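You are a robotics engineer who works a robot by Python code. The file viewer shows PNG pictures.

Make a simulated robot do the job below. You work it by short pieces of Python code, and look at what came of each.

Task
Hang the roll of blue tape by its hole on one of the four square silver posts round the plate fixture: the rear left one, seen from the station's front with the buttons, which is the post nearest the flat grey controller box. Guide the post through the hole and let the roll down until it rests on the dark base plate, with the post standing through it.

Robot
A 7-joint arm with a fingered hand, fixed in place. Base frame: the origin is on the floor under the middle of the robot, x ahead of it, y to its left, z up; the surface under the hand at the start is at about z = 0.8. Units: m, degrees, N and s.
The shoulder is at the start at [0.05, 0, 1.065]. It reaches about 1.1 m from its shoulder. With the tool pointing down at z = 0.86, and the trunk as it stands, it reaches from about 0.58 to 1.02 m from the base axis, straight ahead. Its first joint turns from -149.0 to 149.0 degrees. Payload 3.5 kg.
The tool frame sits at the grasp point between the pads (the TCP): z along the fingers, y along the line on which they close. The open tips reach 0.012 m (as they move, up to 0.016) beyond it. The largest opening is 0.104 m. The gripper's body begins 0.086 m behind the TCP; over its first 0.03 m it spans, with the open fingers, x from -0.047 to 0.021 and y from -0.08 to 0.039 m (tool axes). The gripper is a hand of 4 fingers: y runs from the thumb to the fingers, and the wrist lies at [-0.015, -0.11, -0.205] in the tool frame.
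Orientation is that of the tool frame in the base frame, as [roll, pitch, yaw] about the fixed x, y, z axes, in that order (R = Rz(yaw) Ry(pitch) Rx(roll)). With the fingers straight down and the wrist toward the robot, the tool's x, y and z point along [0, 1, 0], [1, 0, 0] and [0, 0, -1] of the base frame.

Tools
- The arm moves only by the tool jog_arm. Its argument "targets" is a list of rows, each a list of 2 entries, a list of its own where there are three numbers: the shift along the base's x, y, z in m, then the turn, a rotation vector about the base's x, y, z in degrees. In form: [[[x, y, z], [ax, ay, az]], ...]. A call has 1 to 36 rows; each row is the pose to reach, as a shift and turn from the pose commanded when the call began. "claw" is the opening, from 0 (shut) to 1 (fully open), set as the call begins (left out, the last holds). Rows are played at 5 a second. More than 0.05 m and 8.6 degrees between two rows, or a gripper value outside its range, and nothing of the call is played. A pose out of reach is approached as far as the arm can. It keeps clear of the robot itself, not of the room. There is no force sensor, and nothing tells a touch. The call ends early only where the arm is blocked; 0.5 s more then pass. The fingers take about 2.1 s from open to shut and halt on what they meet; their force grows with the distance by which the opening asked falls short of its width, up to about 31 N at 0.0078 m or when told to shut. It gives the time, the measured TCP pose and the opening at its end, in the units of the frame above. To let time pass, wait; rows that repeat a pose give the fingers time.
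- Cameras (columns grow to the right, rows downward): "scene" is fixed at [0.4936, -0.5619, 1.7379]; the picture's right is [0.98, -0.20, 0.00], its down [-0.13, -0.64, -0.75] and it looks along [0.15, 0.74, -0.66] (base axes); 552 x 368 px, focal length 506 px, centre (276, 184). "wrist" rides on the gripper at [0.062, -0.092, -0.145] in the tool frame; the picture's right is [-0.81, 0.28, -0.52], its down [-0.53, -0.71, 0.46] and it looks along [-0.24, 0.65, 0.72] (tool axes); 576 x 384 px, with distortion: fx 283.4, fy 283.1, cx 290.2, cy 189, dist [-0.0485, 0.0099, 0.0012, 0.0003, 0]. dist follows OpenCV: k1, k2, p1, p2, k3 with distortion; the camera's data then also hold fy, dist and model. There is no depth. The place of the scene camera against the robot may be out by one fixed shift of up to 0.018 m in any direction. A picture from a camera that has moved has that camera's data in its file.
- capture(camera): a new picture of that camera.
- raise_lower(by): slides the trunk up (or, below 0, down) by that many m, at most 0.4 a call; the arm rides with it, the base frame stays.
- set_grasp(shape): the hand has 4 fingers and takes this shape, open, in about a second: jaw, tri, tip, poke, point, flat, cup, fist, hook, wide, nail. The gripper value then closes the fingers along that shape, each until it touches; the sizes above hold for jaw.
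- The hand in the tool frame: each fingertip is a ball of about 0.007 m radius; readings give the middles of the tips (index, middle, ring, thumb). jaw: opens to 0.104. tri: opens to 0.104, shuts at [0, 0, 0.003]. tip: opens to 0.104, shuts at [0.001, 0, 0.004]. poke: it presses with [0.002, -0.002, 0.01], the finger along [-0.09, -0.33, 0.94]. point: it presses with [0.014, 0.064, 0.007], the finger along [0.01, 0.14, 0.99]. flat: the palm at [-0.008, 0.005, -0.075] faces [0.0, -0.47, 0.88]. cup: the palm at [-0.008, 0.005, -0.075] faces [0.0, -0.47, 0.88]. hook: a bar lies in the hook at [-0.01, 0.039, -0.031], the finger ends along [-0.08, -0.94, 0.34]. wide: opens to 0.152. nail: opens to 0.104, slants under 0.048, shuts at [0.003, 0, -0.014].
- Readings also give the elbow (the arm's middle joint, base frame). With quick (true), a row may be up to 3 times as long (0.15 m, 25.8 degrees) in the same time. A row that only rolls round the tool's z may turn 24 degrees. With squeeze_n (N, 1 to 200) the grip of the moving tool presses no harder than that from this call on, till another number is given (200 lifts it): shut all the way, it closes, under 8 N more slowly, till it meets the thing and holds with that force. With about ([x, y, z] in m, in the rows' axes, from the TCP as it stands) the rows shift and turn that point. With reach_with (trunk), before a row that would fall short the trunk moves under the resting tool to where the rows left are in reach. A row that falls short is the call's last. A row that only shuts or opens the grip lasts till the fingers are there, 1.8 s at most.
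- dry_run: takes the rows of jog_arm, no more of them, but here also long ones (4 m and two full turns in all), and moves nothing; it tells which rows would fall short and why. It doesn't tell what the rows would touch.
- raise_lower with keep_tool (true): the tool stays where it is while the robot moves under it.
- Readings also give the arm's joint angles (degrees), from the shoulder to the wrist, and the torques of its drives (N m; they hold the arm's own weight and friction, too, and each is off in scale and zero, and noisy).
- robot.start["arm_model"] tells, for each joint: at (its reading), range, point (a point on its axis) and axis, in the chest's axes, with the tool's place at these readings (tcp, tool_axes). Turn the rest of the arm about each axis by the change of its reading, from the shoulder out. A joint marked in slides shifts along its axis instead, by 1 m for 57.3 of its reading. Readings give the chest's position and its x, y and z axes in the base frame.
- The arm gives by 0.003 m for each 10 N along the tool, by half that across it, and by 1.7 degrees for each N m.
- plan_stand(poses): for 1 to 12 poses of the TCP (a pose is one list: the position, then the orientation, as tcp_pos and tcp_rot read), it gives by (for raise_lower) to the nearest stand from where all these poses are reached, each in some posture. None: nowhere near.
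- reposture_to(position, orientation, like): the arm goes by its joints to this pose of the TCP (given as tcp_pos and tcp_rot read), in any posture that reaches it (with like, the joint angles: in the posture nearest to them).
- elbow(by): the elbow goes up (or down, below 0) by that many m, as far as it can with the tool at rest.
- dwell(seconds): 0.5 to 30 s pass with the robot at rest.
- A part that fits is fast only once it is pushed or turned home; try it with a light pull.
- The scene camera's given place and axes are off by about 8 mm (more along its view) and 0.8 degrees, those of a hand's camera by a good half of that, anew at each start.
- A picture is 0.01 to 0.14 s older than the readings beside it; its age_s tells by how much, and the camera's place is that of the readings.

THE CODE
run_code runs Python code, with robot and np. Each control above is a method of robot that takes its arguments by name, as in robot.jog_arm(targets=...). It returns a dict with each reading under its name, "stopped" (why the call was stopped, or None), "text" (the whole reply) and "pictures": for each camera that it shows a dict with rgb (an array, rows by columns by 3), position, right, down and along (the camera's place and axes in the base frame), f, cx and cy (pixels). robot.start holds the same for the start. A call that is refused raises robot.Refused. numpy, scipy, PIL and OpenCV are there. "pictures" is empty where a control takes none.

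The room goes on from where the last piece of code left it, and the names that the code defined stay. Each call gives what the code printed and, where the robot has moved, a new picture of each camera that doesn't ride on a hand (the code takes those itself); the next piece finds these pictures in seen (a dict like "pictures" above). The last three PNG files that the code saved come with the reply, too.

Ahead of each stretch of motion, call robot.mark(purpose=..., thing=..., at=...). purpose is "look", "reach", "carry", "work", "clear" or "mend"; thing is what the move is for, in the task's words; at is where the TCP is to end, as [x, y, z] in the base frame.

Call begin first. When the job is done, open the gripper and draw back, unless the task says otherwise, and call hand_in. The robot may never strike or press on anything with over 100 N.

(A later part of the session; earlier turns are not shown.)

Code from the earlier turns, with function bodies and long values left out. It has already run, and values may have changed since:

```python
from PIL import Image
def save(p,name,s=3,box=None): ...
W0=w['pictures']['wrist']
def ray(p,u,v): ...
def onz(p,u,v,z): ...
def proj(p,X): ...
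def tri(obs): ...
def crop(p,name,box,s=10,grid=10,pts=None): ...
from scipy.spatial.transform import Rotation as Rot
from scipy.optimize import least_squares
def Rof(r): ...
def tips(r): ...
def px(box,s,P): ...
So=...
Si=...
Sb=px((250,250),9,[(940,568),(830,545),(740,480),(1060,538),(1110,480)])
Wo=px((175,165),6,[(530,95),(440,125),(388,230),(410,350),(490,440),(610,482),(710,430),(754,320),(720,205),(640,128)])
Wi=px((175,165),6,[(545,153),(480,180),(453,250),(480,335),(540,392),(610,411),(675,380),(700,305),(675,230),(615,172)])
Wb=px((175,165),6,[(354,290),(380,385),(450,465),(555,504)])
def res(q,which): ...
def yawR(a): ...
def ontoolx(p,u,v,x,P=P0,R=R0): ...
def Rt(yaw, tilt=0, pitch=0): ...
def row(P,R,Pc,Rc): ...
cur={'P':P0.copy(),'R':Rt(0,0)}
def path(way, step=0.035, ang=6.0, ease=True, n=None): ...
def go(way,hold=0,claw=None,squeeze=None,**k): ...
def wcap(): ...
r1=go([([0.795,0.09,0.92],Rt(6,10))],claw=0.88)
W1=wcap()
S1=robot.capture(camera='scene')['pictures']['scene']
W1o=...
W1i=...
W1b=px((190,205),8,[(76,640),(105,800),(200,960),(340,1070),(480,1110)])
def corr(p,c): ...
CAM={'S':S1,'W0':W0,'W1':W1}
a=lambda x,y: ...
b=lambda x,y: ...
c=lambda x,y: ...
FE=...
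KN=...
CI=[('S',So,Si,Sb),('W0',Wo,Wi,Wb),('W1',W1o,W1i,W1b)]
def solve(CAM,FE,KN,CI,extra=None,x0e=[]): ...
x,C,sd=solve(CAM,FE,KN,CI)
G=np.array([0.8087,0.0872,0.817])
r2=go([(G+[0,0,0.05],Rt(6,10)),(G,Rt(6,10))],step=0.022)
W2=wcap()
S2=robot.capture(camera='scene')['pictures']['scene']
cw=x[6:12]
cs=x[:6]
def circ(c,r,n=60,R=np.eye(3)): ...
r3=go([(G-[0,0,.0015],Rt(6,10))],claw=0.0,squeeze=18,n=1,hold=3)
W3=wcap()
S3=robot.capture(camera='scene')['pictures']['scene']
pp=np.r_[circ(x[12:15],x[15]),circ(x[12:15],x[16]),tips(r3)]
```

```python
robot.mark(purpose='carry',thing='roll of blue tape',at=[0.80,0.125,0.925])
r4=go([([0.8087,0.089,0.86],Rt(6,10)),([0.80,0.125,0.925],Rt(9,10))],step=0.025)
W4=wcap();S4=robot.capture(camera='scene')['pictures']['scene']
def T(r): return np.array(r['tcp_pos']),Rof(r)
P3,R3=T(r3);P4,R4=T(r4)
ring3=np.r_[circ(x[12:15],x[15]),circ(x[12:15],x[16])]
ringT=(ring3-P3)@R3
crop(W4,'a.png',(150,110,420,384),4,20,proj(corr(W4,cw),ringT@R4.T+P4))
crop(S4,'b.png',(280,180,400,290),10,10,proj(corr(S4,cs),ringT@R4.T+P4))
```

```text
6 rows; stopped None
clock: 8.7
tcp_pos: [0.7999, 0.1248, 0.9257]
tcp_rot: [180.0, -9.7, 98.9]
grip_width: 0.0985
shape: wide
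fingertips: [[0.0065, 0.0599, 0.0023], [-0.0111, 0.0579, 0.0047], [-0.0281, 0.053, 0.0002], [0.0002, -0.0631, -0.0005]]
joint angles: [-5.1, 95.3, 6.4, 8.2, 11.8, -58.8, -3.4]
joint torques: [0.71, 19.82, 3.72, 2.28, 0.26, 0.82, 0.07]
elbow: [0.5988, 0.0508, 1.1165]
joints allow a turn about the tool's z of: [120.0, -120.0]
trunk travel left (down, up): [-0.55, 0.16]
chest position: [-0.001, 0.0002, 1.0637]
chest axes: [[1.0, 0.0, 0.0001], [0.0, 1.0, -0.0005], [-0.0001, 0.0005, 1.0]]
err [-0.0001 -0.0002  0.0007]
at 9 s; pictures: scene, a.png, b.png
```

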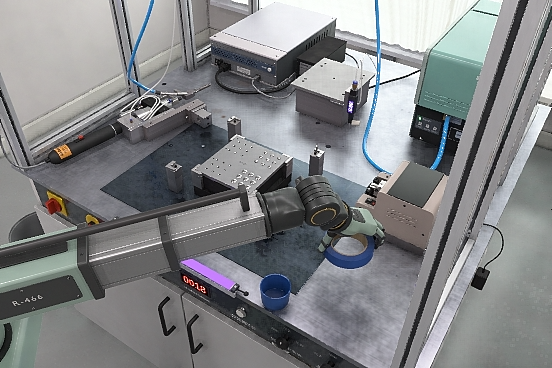

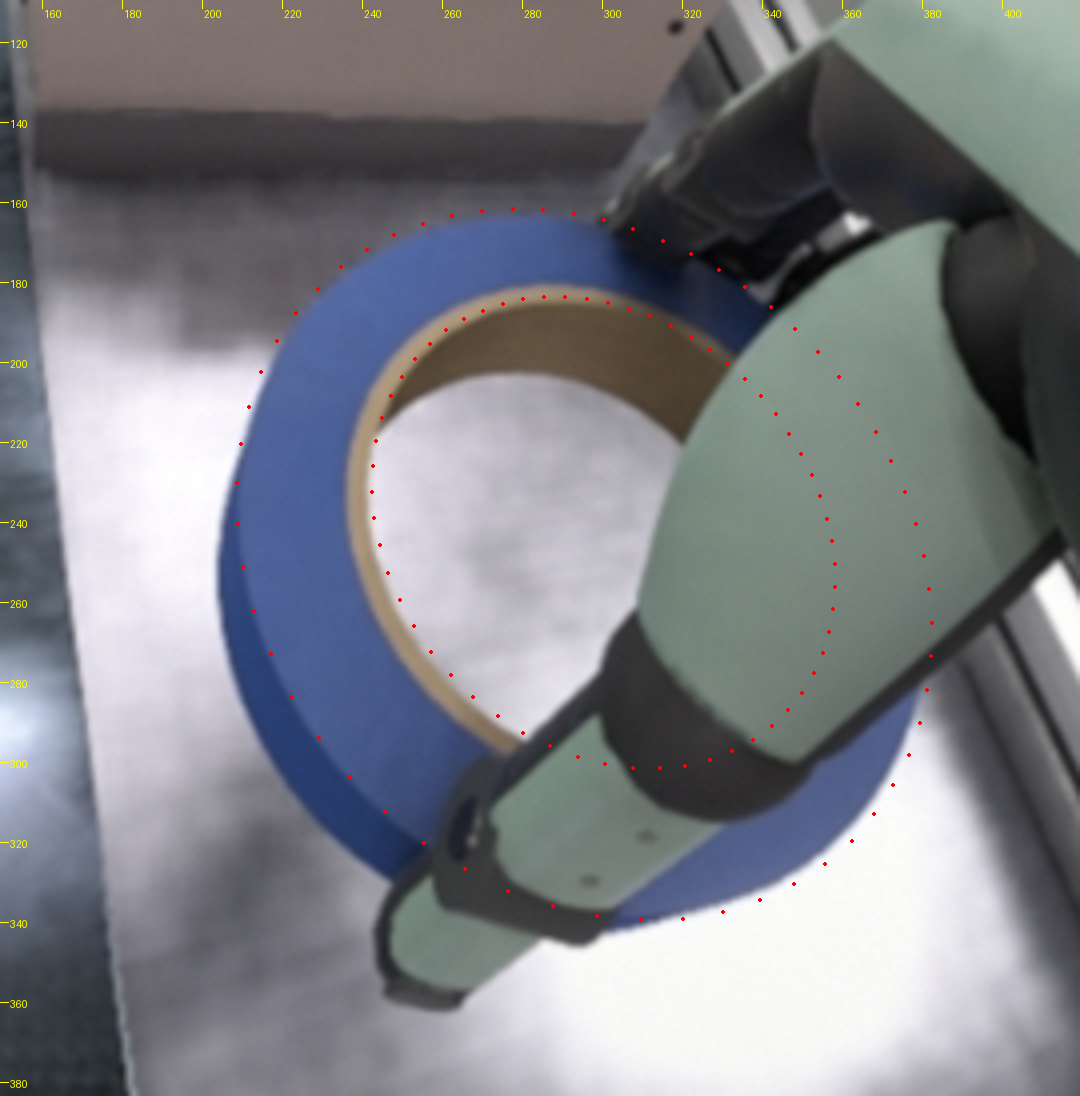

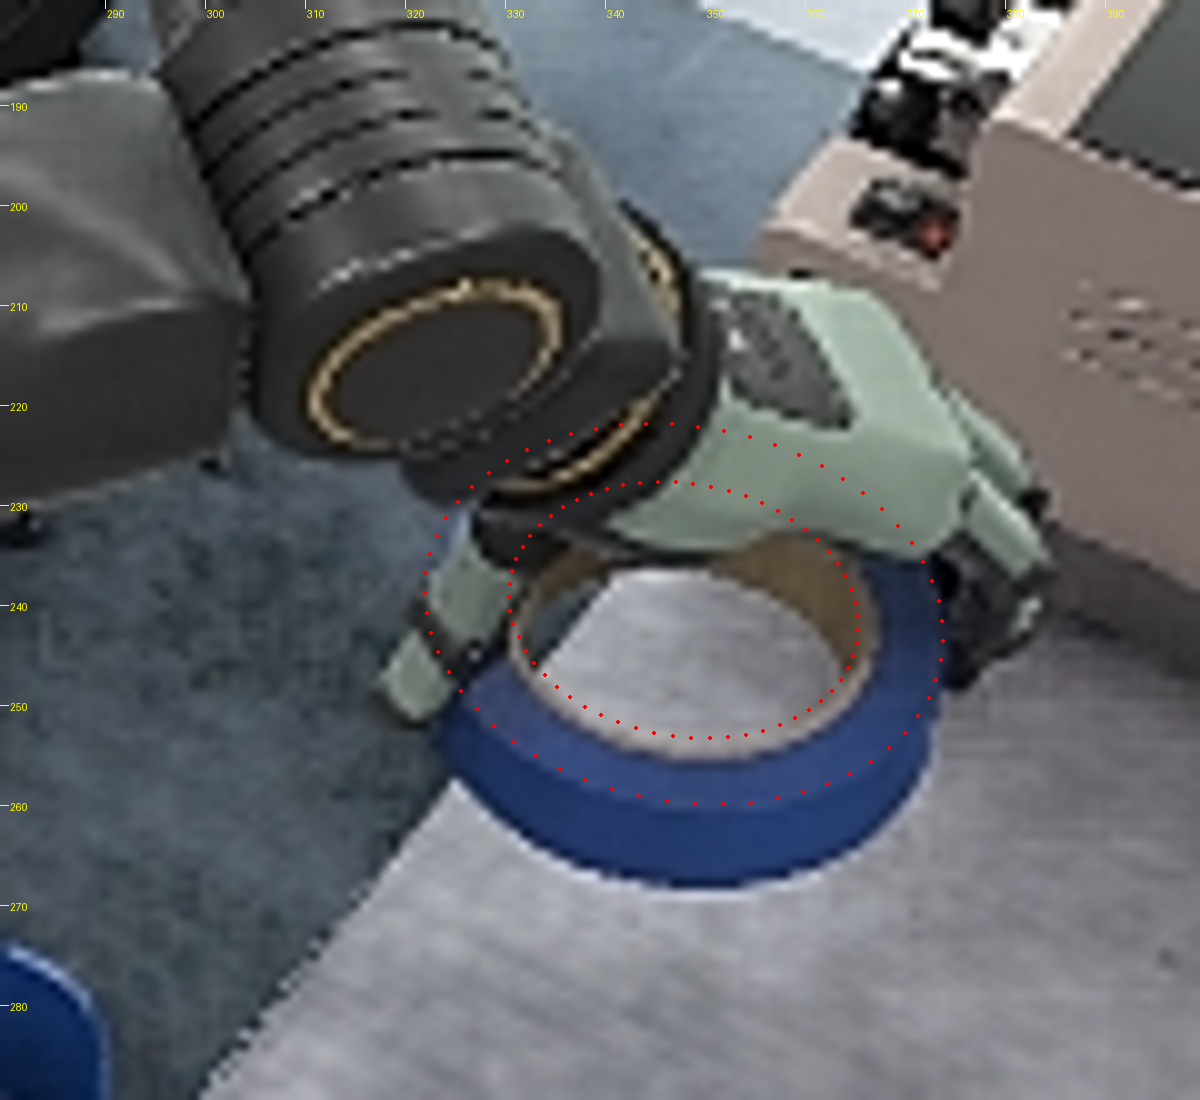

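```python
from scipy.ndimage import map_coordinates, gaussian_filter
def fitroll(W,r,q0,show=None):
    P,R=T(r);Wc=corr(W,cw);img=gaussian_filter(W['rgb'].astype(float),(0.6,0.6,0))
    def pts(q,rad,dz,t):
        Rr=Rot.from_rotvec([q[3],q[4],0]).as_matrix()
        return (q[:3]+np.c_[rad*np.cos(t),rad*np.sin(t),0*t+dz]@Rr.T)@R.T+P
    # edges: (radius,dz,angles deg) in tool frame
    E=[(0.0561,0,np.arange(20,76,5)),(0.0561,0,np.arange(-70,-10,6)),(0.0561,0,np.arange(-150,-112,5)),(0.0409,0,np.arange(-65,100,6)),(0.0561,0.024,np.arange(-70,-15,6))]
    q=np.array(q0,float)
    for it in range(5):
        obs=[]
        for rad,dz,an in E:
            t=np.radians(an);p=proj(Wc,pts(q,rad,dz,t));p2=proj(Wc,pts(q,rad,dz,t+.01));d=p2-p;n=np.c_[d[:,1],-d[:,0]];n/=np.linalg.norm(n,axis=1)[:,None]
            s=np.arange(-3,3.01,.25);oo=[]
            for pi,ni in zip(p,n):
                L=pi+s[:,None]*ni;v=np.stack([map_coordinates(img[...,c],[L[:,1],L[:,0]],order=1) for c in range(3)],1)
                if rad<.05: g=np.abs(np.gradient(v[:,2]-v[:,0]))
                else: g=np.linalg.norm(np.gradient(v,axis=0),axis=1)
                g=gaussian_filter(g,1.5);oo.append(L[np.argmax(g)])
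            obs.append((rad,dz,t,np.array(oo),n))
        F=lambda q:np.concatenate([((proj(Wc,pts(q,rad,dz,t))-o)*n).sum(1) for rad,dz,t,o,n in obs])
        f=least_squares(F,q,loss='soft_l1',f_scale=.5,x_scale=[.001]*3+[.02]*2);q=f.x
    if show: crop(W,show,(150,110,420,384),4,20,np.concatenate([proj(Wc,pts(q,rad,dz,t)) for rad,dz,t,o,n in obs]))
    n=R@Rot.from_rotvec([q[3],q[4],0]).apply([0,0,1])
    print('top centre tool',q[:3].round(4),'rot',np.degrees(q[3:]).round(1),'rms',np.std(f.fun).round(2),'| base',(R@q[:3]+P).round(4),'axis',n.round(3))
    return q
c3=R3.T@(x[12:15]-P3);n3=R3.T@[0,0,-1];print(c3,n3)
q0=np.r_[c3,-n3[1],n3[0]]
q2=fitroll(W2,r2,q0+[0,0,.002,0,0])
q3=fitroll(W3,r3,q0)
q4=fitroll(W4,r4,q0,'a.png')
w=robot.capture(camera='wrist');print(w['text']);q4b=fitroll(w['pictures']['wrist'],r4,q4)
```

```text
[-3.45506852e-03 -1.29405335e-06 -1.02834524e-02] [-0.17364818 -0.00343762  0.98480175]
top centre tool [-0.0034  0.     -0.0076] rot [  0. -11.] rms 0.56 | base [0.8098 0.0825 0.8241] axis [ 0.003 -0.016 -1.   ]
top centre tool [-0.0032 -0.0019 -0.0108] rot [  0.2 -11.1] rms 0.58 | base [0.808  0.0817 0.825 ] axis [ 0.001 -0.019 -1.   ]
top centre tool [-0.0041  0.0012 -0.0072] rot [ -1.2 -11.6] rms 0.61 | base [0.8019 0.1198 0.9322] axis [ 0.026 -0.03  -0.999]
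taken
top centre tool [-0.0041  0.0013 -0.0071] rot [ -1.4 -11.6] rms 0.49 | base [0.802  0.1198 0.932 ] axis [ 0.03  -0.028 -0.999]
at 9 s; pictures: a.png
```

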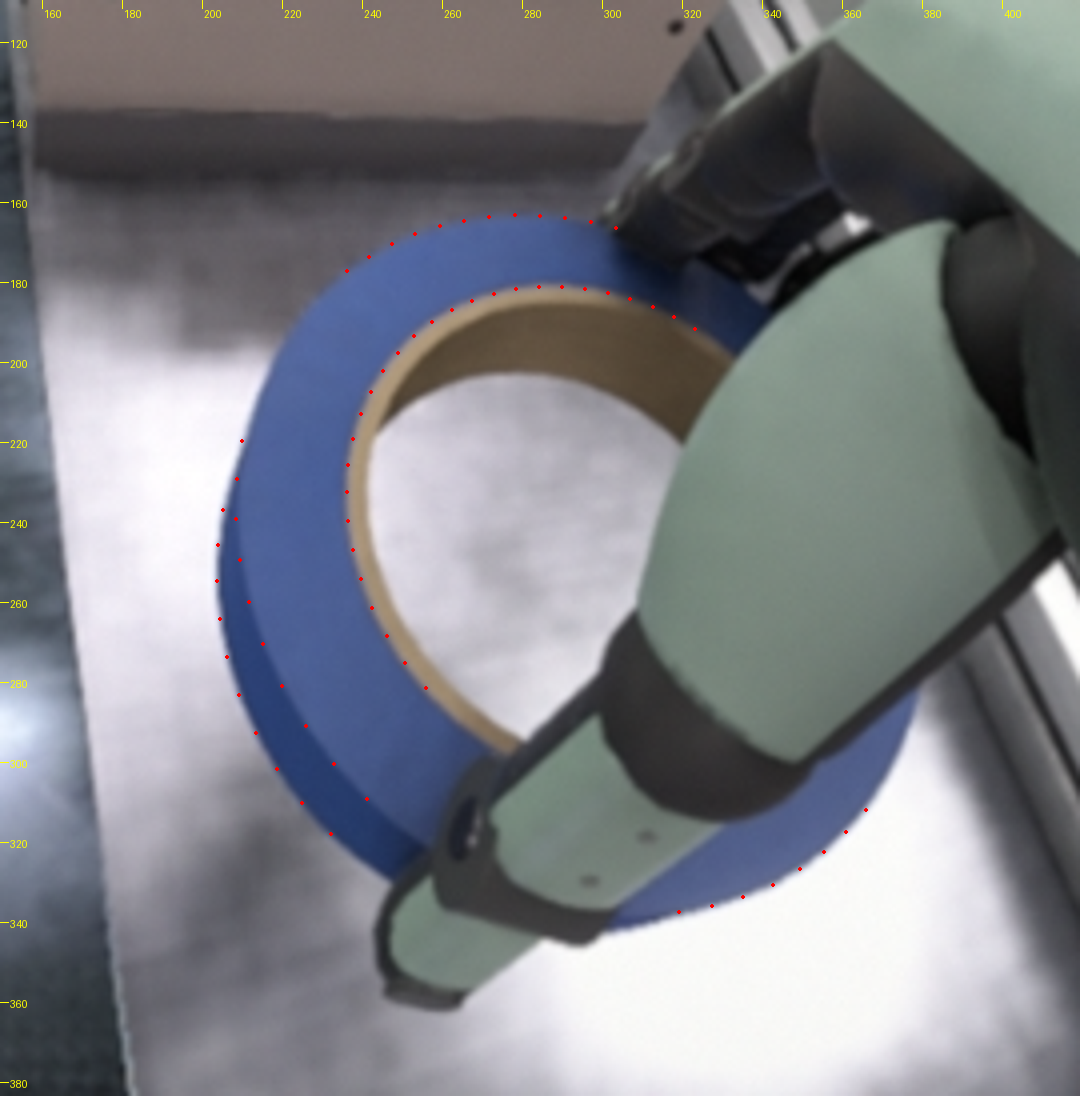

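```python
import time
for i in range(2):
    time.sleep(1.5)
    w=robot.capture(camera='wrist');qq=fitroll(w['pictures']['wrist'],r4,q4)
d=robot.dry_run(targets=[row([0.62,0.66,0.95],Rt(42,10),cur['P'],cur['R'])]);print(d['text'])
crop(w['pictures']['wrist'],'a.png',(220,280,330,384),9,10,proj(corr(W4,cw),tips(r4)))
```

```text
top centre tool [-0.0041  0.0013 -0.0072] rot [ -1.3 -11.6] rms 0.49 | base [0.802  0.1198 0.9321] axis [ 0.027 -0.029 -0.999]
top centre tool [-0.0041  0.0012 -0.0073] rot [ -1.1 -11.6] rms 0.62 | base [0.8019 0.1198 0.9322] axis [ 0.025 -0.03  -0.999]
every row is in reach
fingertips at the last pose, as now bent (base frame): [[0.661, 0.704, 0.949], [0.67, 0.691, 0.944], [0.678, 0.674, 0.945], [0.573, 0.617, 0.95]]
at 9 s; pictures: scene, a.png
```

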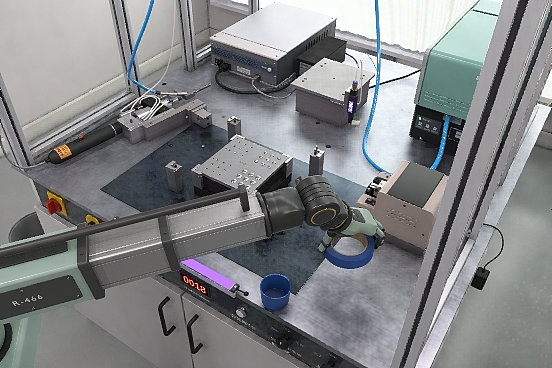

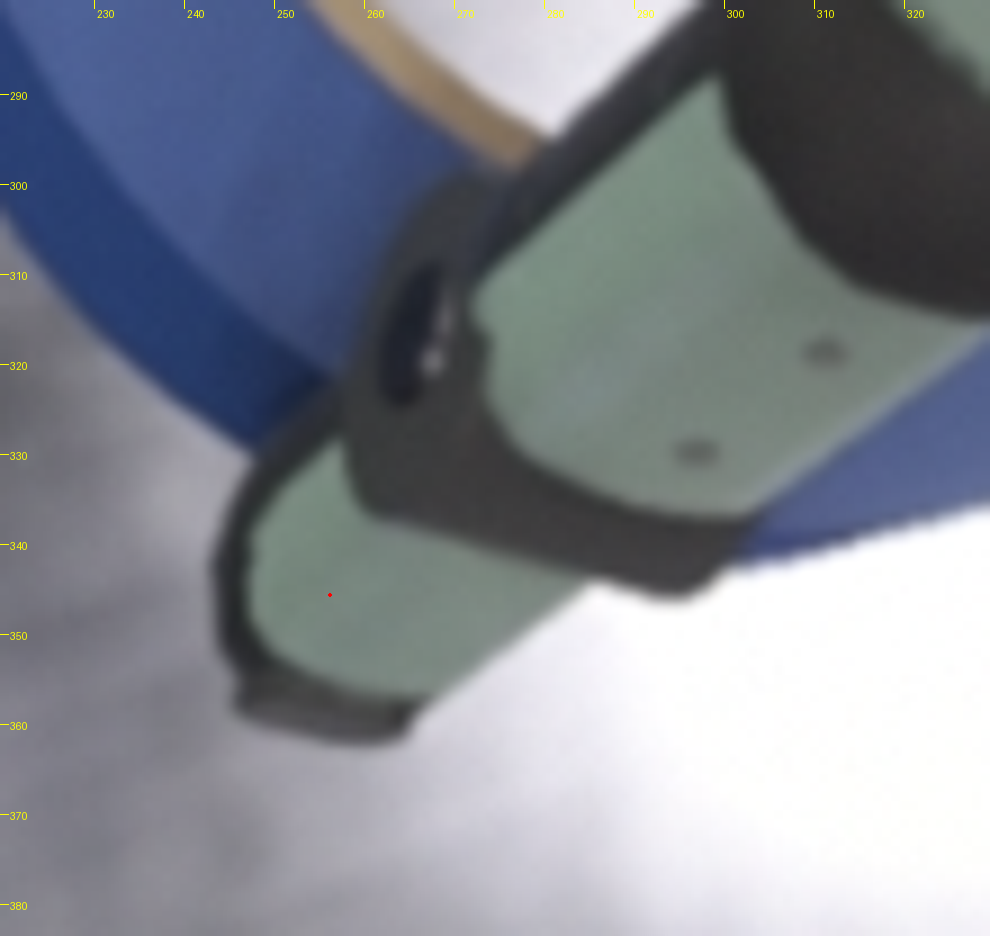

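```python
RP=Rt(43,10.5,1.2)
robot.mark(purpose='carry',thing='roll of blue tape',at=[0.655,0.625,0.945])
r5=go([([0.783,0.19,0.948],Rt(13,10.1,.2)),([0.755,0.29,0.955],Rt(20,10.2,.5)),([0.655,0.625,0.945],Rt(40,10.5,1.2))],step=0.034)
W5=wcap();S5=robot.capture(camera='scene')['pictures']['scene']
q5=fitroll(W5,r5,q4)
save(W5,'w5.png',2)
pp=proj(corr(W5,cw),[[0.6313,0.7071,0.88],[0.6313,0.7071,0.80],[.627,.635,.88]]);print(pp)
u,v=pp[0].astype(int)
crop(W5,'a.png',(u-50,v-40,u+60,v+100),8,10,pp)
```

```text
20 rows; stopped None
clock: 13.3
tcp_pos: [0.6553, 0.6246, 0.9457]
tcp_rot: [-178.5, -10.5, 129.8]
grip_width: 0.0
shape: wide
fingertips: [[0.0062, 0.0049, 0.0042], [-0.0112, 0.0027, 0.0026], [-0.0272, 0.0031, 0.0002], [-0.0003, -0.0039, 0.0026]]
joint angles: [-42.7, 96.2, 9.7, 11.2, 7.9, -60.1, 4.7]
joint torques: [0.75, 21.93, 3.93, 2.38, 0.14, 0.88, 0.09]
elbow: [0.5372, 0.448, 1.136]
joints allow a turn about the tool's z of: [80.0, -80.0]
trunk travel left (down, up): [-0.55, 0.16]
chest position: [-0.0004, 0.0015, 1.0639]
chest axes: [[1.0, 0.0, 0.0003], [0.0, 1.0, -0.0012], [-0.0003, 0.0012, 1.0]]
err [ 0.0003 -0.0004  0.0007]
top centre tool [-0.0045  0.0001 -0.0084] rot [ 4.4 -6.9] rms 2.1 | base [0.6594 0.6202 0.9531] axis [-0.118 -0.019 -0.993]
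[[193.86458212 195.05910664]
 [186.59119252 232.58373541]
 [225.98260768 273.3256228 ]]
at 13 s; pictures: scene, w5.png, a.png
```

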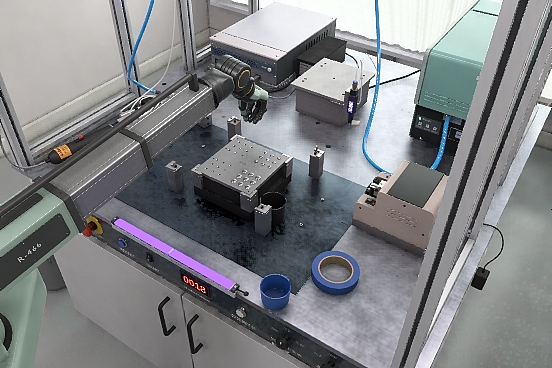

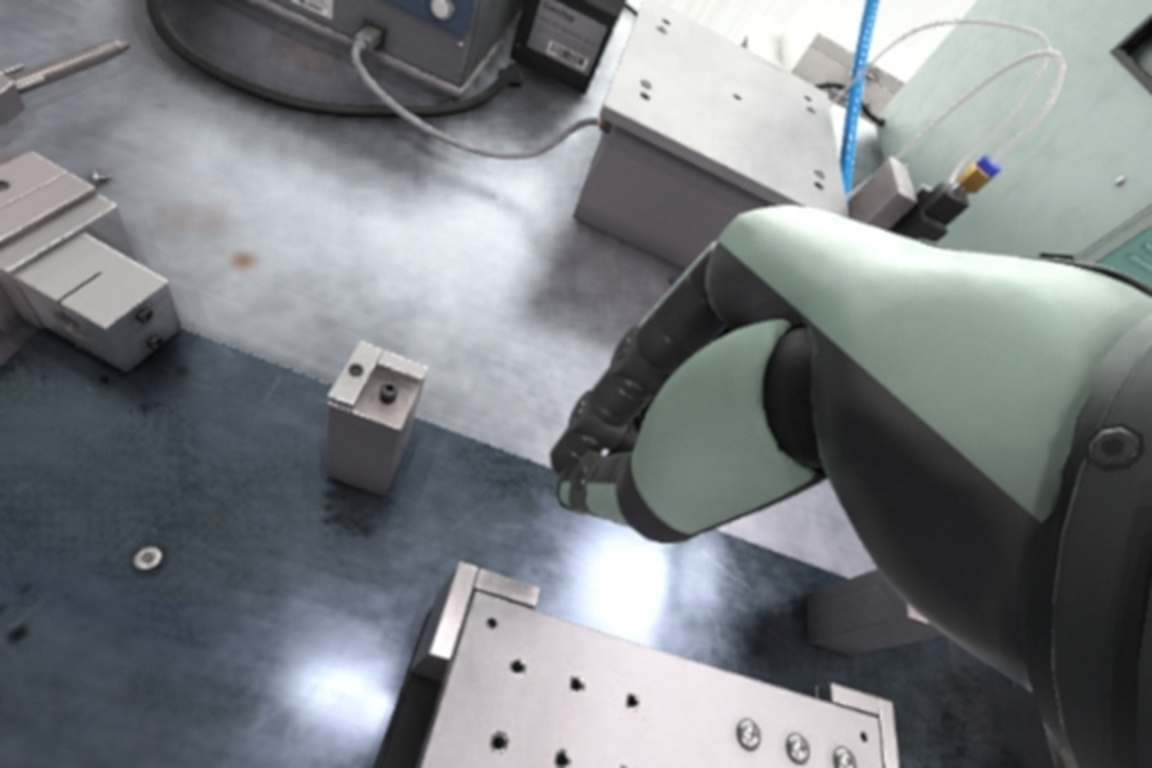

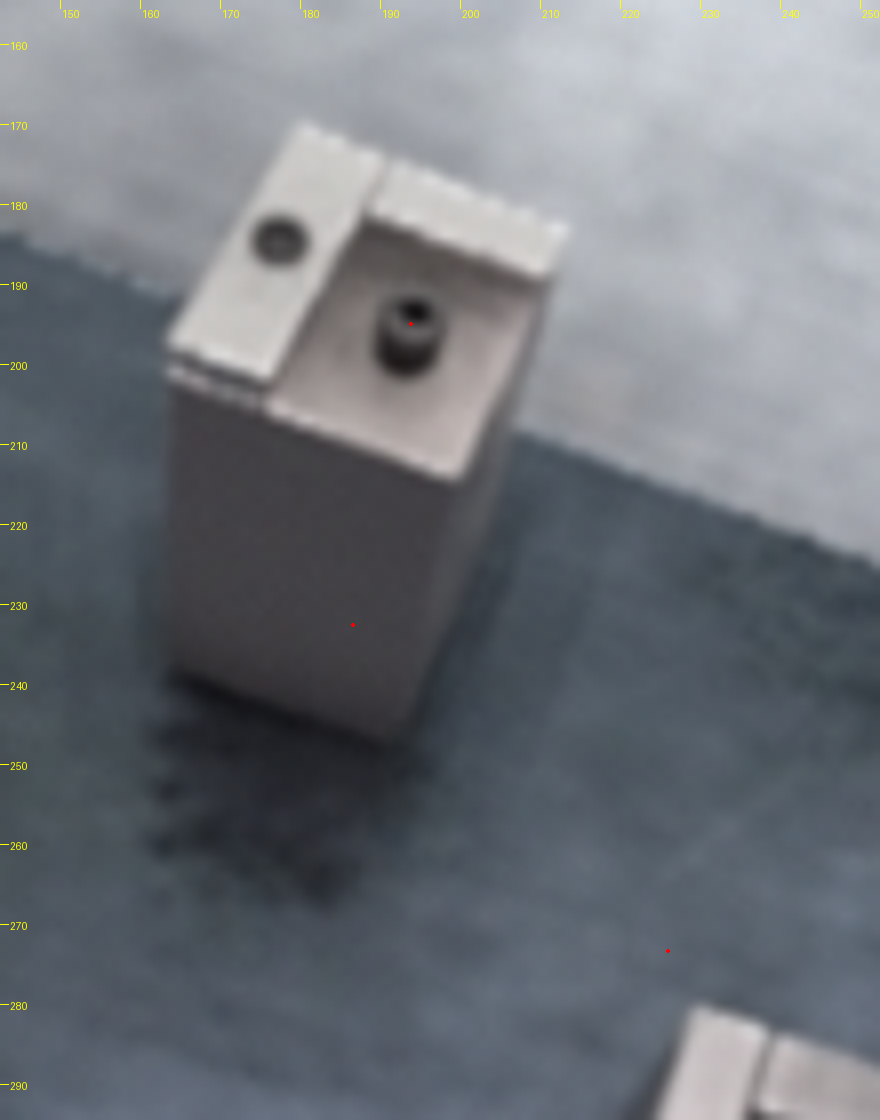

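```python
crop(S5,'a.png',(285,230,385,310),11)
crop(S5,'b.png',(200,45,290,140),11,10,proj(corr(S5,cs),tips(r5)))
crop(W5,'c.png',(260,100,440,300),6,10,proj(corr(W5,cw),tips(r5)))
W5c=corr(W5,cw);S5c=corr(S5,cs)
pc=lambda X,Y:px((143,155),8,[(X,Y)])[0]
print('screw',tri([(W5c,*pc(415,311)),(S5c,234.3,120.3)]))
print('corner FRtop',tri([(W5c,*pc(461,480)),(S5c,234.7,124.2)]))
for zt in(.88,.884):
    Tt=[onz(W5c,*pc(*p),zt) for p in[(166,343),(301,120),(572,228)]]
    print(np.round(Tt,4),np.linalg.norm(Tt[0]-Tt[1]),np.linalg.norm(Tt[2]-Tt[1]),'centre',(Tt[0]+Tt[2])/2)
    o,d=ray(W5c,*pc(168,675));t=Tt[0];s=(t[:2]-o[:2])@d[:2]/(d[:2]@d[:2]);print('base',o+s*d)
print('base corners',onz(W5c,*pc(168,675),.801),onz(W5c,*pc(405,745),.801))
P5,R5=T(r5)
for q in[(291,245),(300,246),(312,243),(330,250),(342,270),(365,215),(380,250),(400,195),(408,241)]:
    print(q,[ontoolx(W5c,*q,xx,P5,R5) for xx in(-0.005,0,.005,.01)])
```

```text
screw (array([0.63258559, 0.70917877, 0.87858715]), [0.0001961021905298073, 0.00019610219052996767])
corner FRtop (array([0.63029512, 0.68946294, 0.87737076]), [0.0005559959677301472, 0.0005559959677302145])
[[0.6078 0.7131 0.88  ]
 [0.6302 0.7352 0.88  ]
 [0.6524 0.7129 0.88  ]] 0.031447233418578496 0.03151886352525602 centre [0.63012821 0.71302997 0.88      ]
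base [0.60900399 0.71267602 0.7913351 ]
[[0.607  0.711  0.884 ]
 [0.629  0.7327 0.884 ]
 [0.6508 0.7108 0.884 ]] 0.030870233531308296 0.03094054935501132 centre [0.62890758 0.71088746 0.884     ]
base [0.60817095 0.71054    0.79696194]
base corners [0.60757313 0.70900711 0.801     ] [0.63078362 0.68840506 0.801     ]
(291, 245) [array([-0.005,  0.002,  0.012]), array([ 0.   , -0.005,  0.001]), array([ 0.005, -0.011, -0.01 ]), array([ 0.01 , -0.018, -0.021])]
(300, 246) [array([-0.005, -0.003, -0.001]), array([ 0.   , -0.01 , -0.012]), array([ 0.005, -0.016, -0.022]), array([ 0.01 , -0.023, -0.032])]
(312, 243) [array([-0.005, -0.006, -0.015]), array([ 0.   , -0.013, -0.024]), array([ 0.005, -0.019, -0.033]), array([ 0.01 , -0.025, -0.043])]
(330, 250) [array([-0.005, -0.018, -0.035]), array([ 0.   , -0.023, -0.043]), array([ 0.005, -0.029, -0.05 ]), array([ 0.01 , -0.034, -0.058])]
(342, 270) [array([-0.005, -0.032, -0.048]), array([ 0.   , -0.037, -0.054]), array([ 0.005, -0.041, -0.061]), array([ 0.01 , -0.045, -0.068])]
(365, 215) [array([-0.005, -0.007, -0.058]), array([ 0.   , -0.013, -0.064]), array([ 0.005, -0.019, -0.07 ]), array([ 0.01 , -0.025, -0.076])]
(380, 250) [array([-0.005, -0.03 , -0.069]), array([ 0.   , -0.034, -0.075]), array([ 0.005, -0.039, -0.08 ]), array([ 0.01 , -0.043, -0.085])]
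(400, 195) [array([-0.005, -0.006, -0.079]), array([ 0.   , -0.012, -0.083]), array([ 0.005, -0.018, -0.088]), array([ 0.01 , -0.025, -0.092])]
(408, 241) [array([-0.005, -0.031, -0.083]), array([ 0.   , -0.035, -0.087]), array([ 0.005, -0.04 , -0.091]), array([ 0.01 , -0.044, -0.095])]
at 13 s; pictures: a.png, b.png, c.png
```

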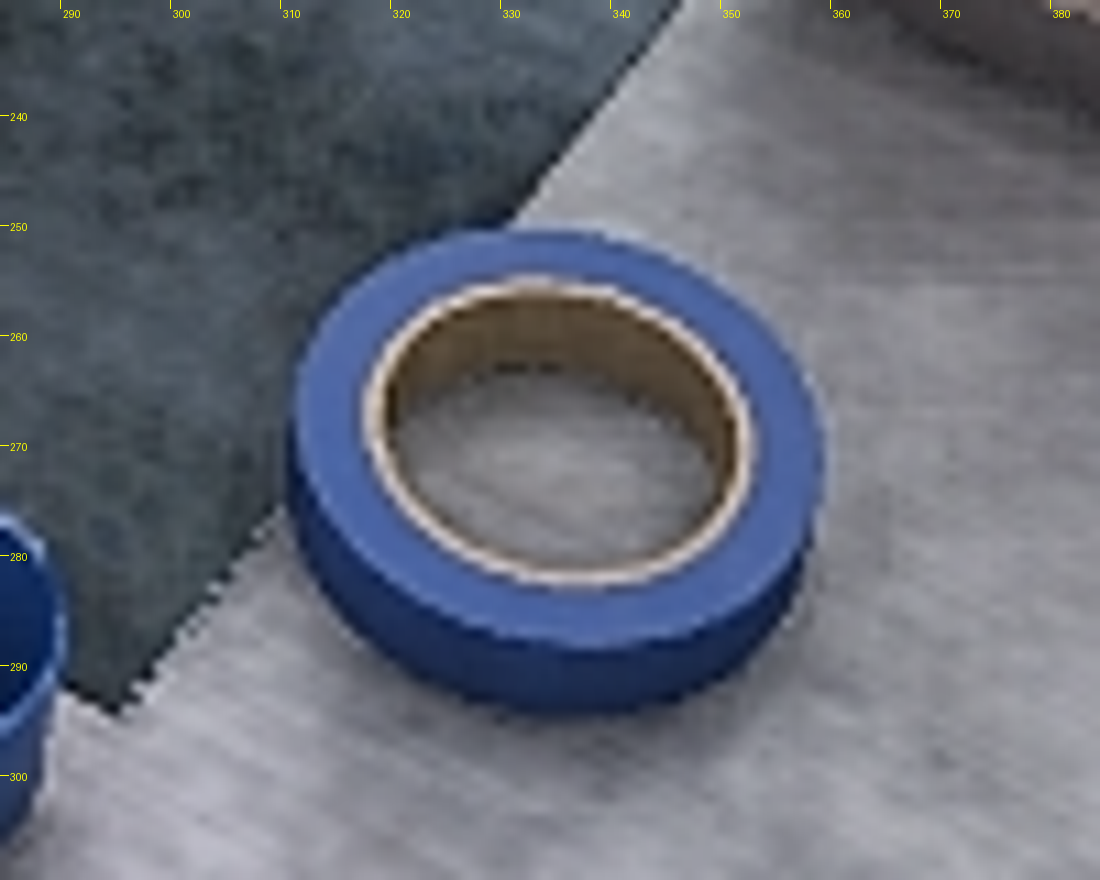

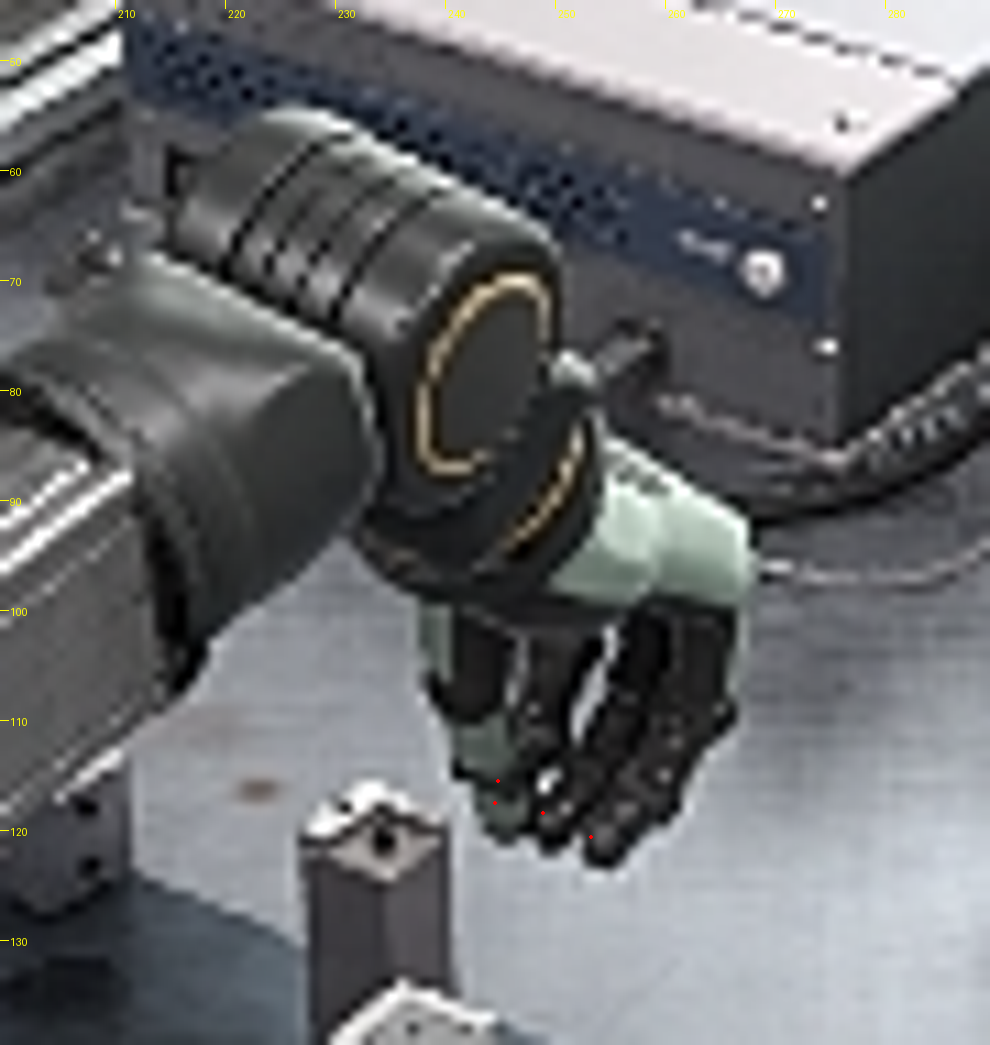

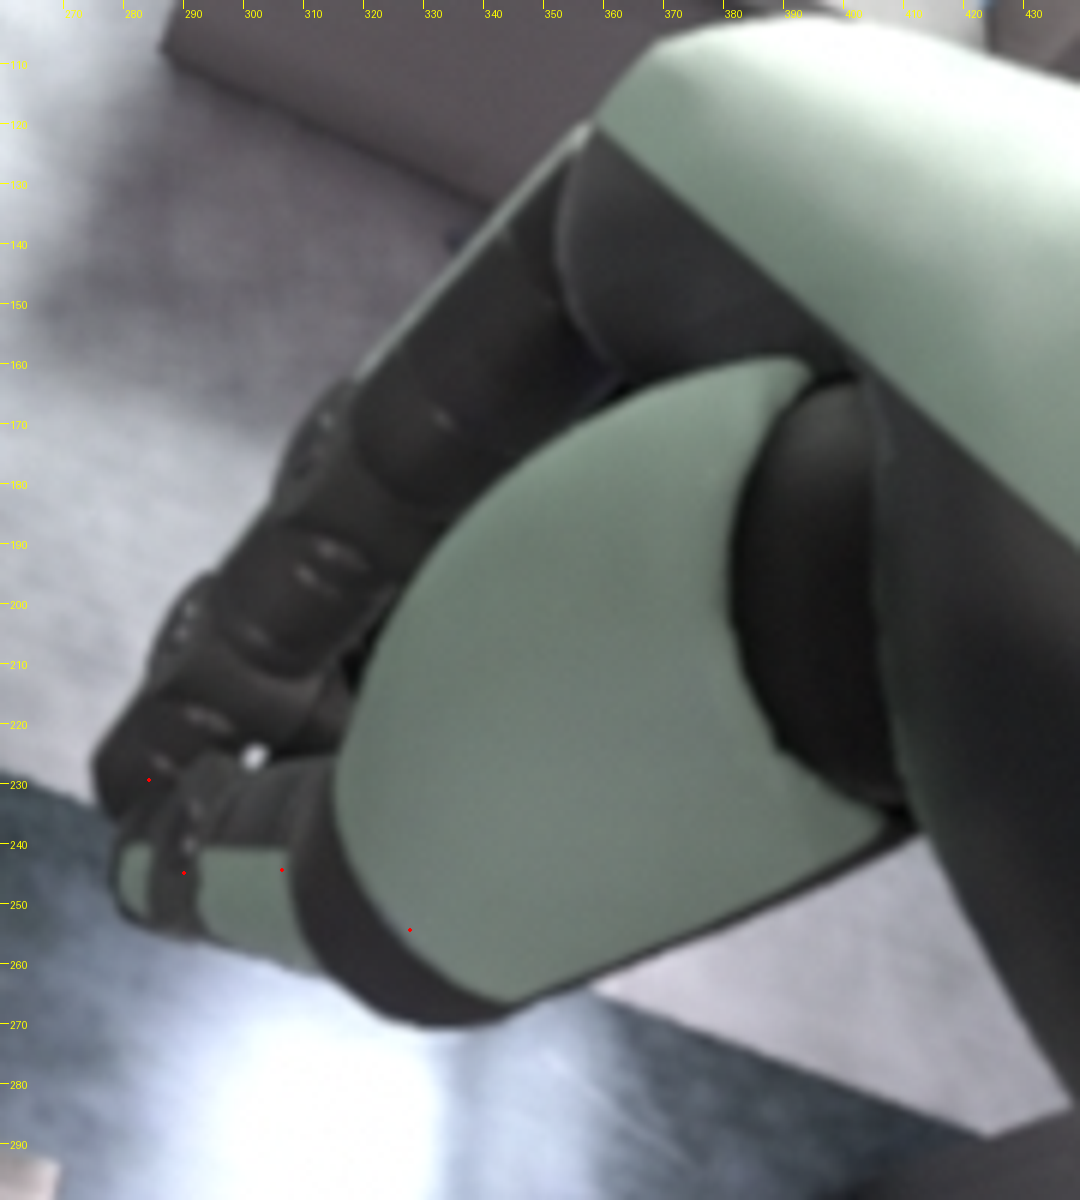

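```python
So5=px((285,230),11,[(540,230),(400,262),(315,345),(294,420),(335,520),(440,608),(590,648),(720,618),(805,535),(827,460),(790,355),(680,265)])
Si5=px((285,230),11,[(540,291),(440,322),(386,410),(420,495),(500,555),(585,573),(690,535),(737,440),(705,360),(625,306)])
Sb5=px((285,230),11,[(575,716),(450,690),(340,610),(700,688),(780,620)])
for nm,d in(('old',(S5c,So,Si,Sb)),('new',(S5c,So5,Si5,Sb5))):
    f=least_squares(lambda q:res([q[0],q[1],.8244,*q[2:]],[d]),[.8,.1,.056,.038,.024]);print(nm,f.x.round(4),np.std(f.fun))
TC=f.x[:2]
POST=np.array([0.6295,0.7108])
print('mat edge',[onz(W5c,*pc(*p),.801).round(4) for p in[(10,235),(520,428),(875,565)]])
print('fixture',[onz(W5c,*p,.875).round(4) for p in[(229.5,280),(206,332),(269.5,294)]],[onz(W5c,*p,.801).round(4) for p in[(188,383),(207,334)]])
for yaw,tilt,pitch in[(44.6,5,0),(44.6,5,2),(44.6,10,3),(44.6,0,0)]:
    R=Rt(yaw,tilt,pitch);f2=np.array([np.cos(np.radians(yaw)),np.sin(np.radians(yaw))]);p=POST+0.063*f2
    print(yaw,tilt,pitch,p,robot.dry_run(targets=[row([*p,.92],R,cur['P'],cur['R']),row([*p,.812],R,cur['P'],cur['R'])])['text'])
D=np.abs(S5['rgb'].astype(int)-S2['rgb'].astype(int)).sum(2);Image.fromarray(np.clip(D*2,0,255).astype(np.uint8)).resize((1104,736)).save('d.png')
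```

```text
old [0.81   0.082  0.0562 0.038  0.0254] 0.0007117735597062975
new [0.7876 0.1348 0.056  0.0375 0.0241] 0.0006052729509477563
mat edge [array([0.6106, 0.7787, 0.801 ]), array([0.6635, 0.7262, 0.801 ]), array([0.7021, 0.6872, 0.801 ])]
fixture [array([0.6286, 0.63  , 0.875 ]), array([0.598, 0.605, 0.875]), array([0.6523, 0.6058, 0.875 ])] [array([0.5802, 0.579 , 0.801 ]), array([0.6096, 0.6059, 0.801 ])]
44.6 5 0 [0.67435764 0.75503564] every row is in reach
fingertips at the last pose, as now bent (base frame): [[0.674, 0.762, 0.808], [0.684, 0.748, 0.808], [0.696, 0.737, 0.81], [0.672, 0.752, 0.81]]
44.6 5 2 [0.67435764 0.75503564] would fall short: row 1 (row 1: joint 3, 4 at its end (1 is at the shoulder); short by 0.004 m and 0.0 degrees; no clear posture reaches the last pose from here; it does with the tool turned by [21.0, -21.0, -3.0] degrees about the base axes; with reach_with the robot looks for a place from which the rows are in reach)
fingertips at the last pose, as now bent (base frame): [[0.674, 0.762, 0.808], [0.684, 0.748, 0.808], [0.696, 0.737, 0.809], [0.672, 0.752, 0.81]]
44.6 10 3 [0.67435764 0.75503564] would fall short: row 1, 2 (row 1: joint 3, 4 at its end (1 is at the shoulder); short by 0.006 m and 0.0 degrees; no clear posture reaches the last pose from here; it does with the tool turned by [21.0, -21.0, -5.0] degrees about the base axes; with reach_with the robot looks for a place from which the rows are in reach)
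fingertips at the last pose, as now bent (base frame): [[0.673, 0.763, 0.809], [0.683, 0.748, 0.807], [0.695, 0.737, 0.807], [0.672, 0.753, 0.81]]
44.6 0 0 [0.67435764 0.75503564] every row is in reach
fingertips at the last pose, as now bent (base frame): [[0.674, 0.762, 0.808], [0.684, 0.748, 0.809], [0.696, 0.737, 0.812], [0.673, 0.752, 0.81]]
at 13 s; pictures: scene, d.png
```

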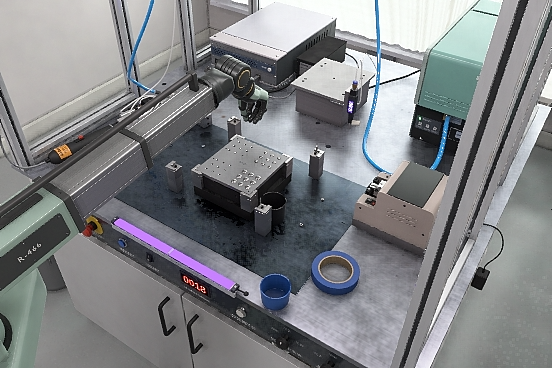

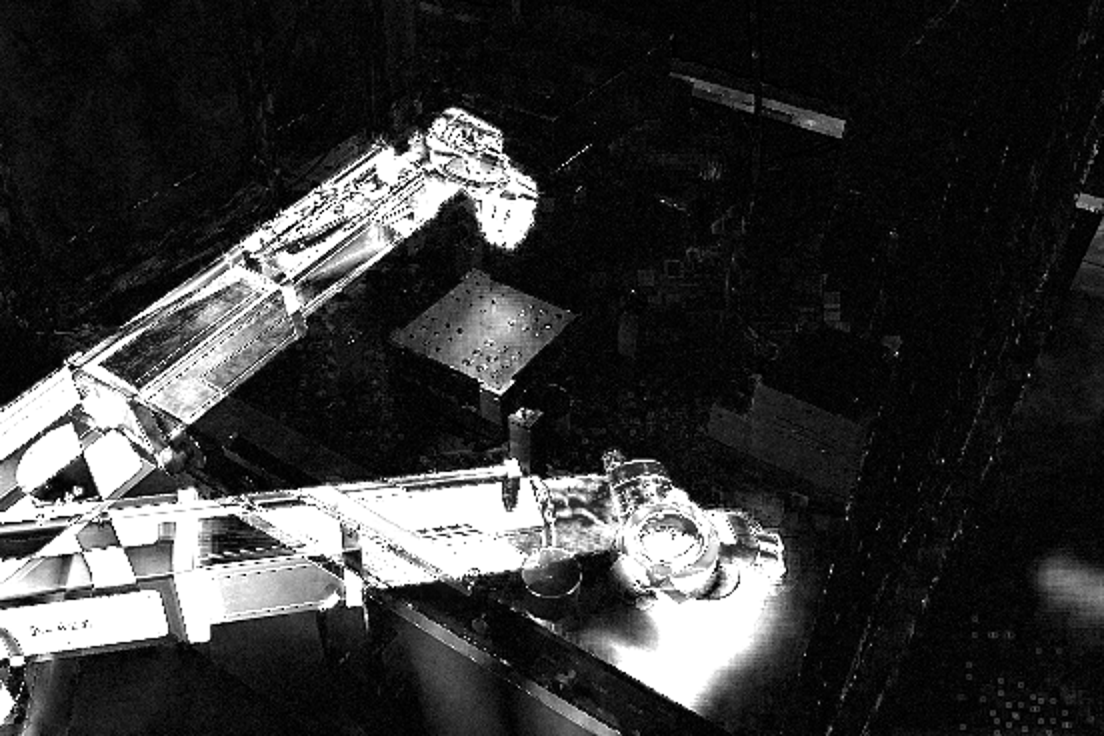

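```python
def fw(a): return np.array([np.cos(np.radians(a)),np.sin(np.radians(a))])
YG=10;RG=Rt(YG,5,0)
G2=TC+0.047*fw(YG)-0.0025*fw(YG+90);print(G2)
robot.mark(purpose='mend',thing='roll of blue tape',at=[*G2,0.865])
r=robot.set_grasp(shape='tri');print(r['text'])
r6=go([([0.775,0.27,0.945],Rt(19,6,0)),([0.815,0.175,0.915],Rt(12,5,0)),([*G2,0.865],RG)],claw=0.40,squeeze=200,step=0.046)
W6=wcap();S6=robot.capture(camera='scene')['pictures']['scene']
pp=np.r_[circ([*TC,.8244],.0561),circ([*TC,.8244],.0379),tips(r6)]
crop(W6,'a.png',(150,110,450,384),4,20,proj(corr(W6,cw),pp))
crop(S6,'b.png',(290,180,410,300),10,10,proj(corr(S6,cs),tips(r6)))
print(tips(r6))
```

```text
[0.83434834 0.14053305]
clock: 14.2
tcp_pos: [0.6553, 0.6245, 0.9457]
tcp_rot: [-178.5, -10.6, 129.8]
grip_width: 0.0957
shape: tri
fingertips: [[0.0079, 0.056, 0.0022], [-0.0089, 0.0569, 0.0043], [-0.0241, -0.0087, -0.0521], [0.0002, -0.0558, 0.0027]]
joint angles: [-42.7, 96.2, 9.7, 11.2, 7.9, -60.0, 4.7]
joint torques: [0.62, 22.31, 3.98, 2.47, 0.08, 0.84, 0.1]
elbow: [0.5372, 0.448, 1.136]
trunk travel left (down, up): [-0.55, 0.16]
chest position: [-0.0003, 0.0015, 1.0639]
chest axes: [[1.0, 0.0, 0.0003], [0.0, 1.0, -0.0012], [-0.0003, 0.0012, 1.0]]
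15 rows; stopped None
clock: 18.0
tcp_pos: [0.8335, 0.1387, 0.8656]
tcp_rot: [-179.9, -5.3, 100.0]
grip_width: 0.0394
shape: tri
fingertips: [[0.0094, 0.0279, 0.0044], [-0.0092, 0.0273, 0.0036], [-0.0252, -0.0067, -0.0547], [0.0002, -0.0288, 0.0031]]
joint angles: [-7.2, 90.3, 7.6, 8.9, 7.3, -53.7, -3.4]
joint torques: [0.56, 19.7, 0.67, -0.43, -0.02, 0.83, 0.13]
elbow: [0.6317, 0.0719, 1.0697]
joints allow a turn about the tool's z of: [130.0, -120.0]
trunk travel left (down, up): [-0.55, 0.16]
chest position: [-0.0003, 0.0016, 1.0644]
chest axes: [[1.0, 0.0, 0.0002], [0.0, 1.0, -0.0005], [-0.0002, 0.0005, 1.0]]
err [-0.0008 -0.0018  0.0006]
[[0.85927186 0.15316574 0.86203862]
 [0.86191125 0.13474982 0.86111814]
 [0.83223062 0.10786512 0.91774996]
 [0.80504875 0.13417155 0.86258178]]
at 18 s; pictures: scene, a.png, b.png
```

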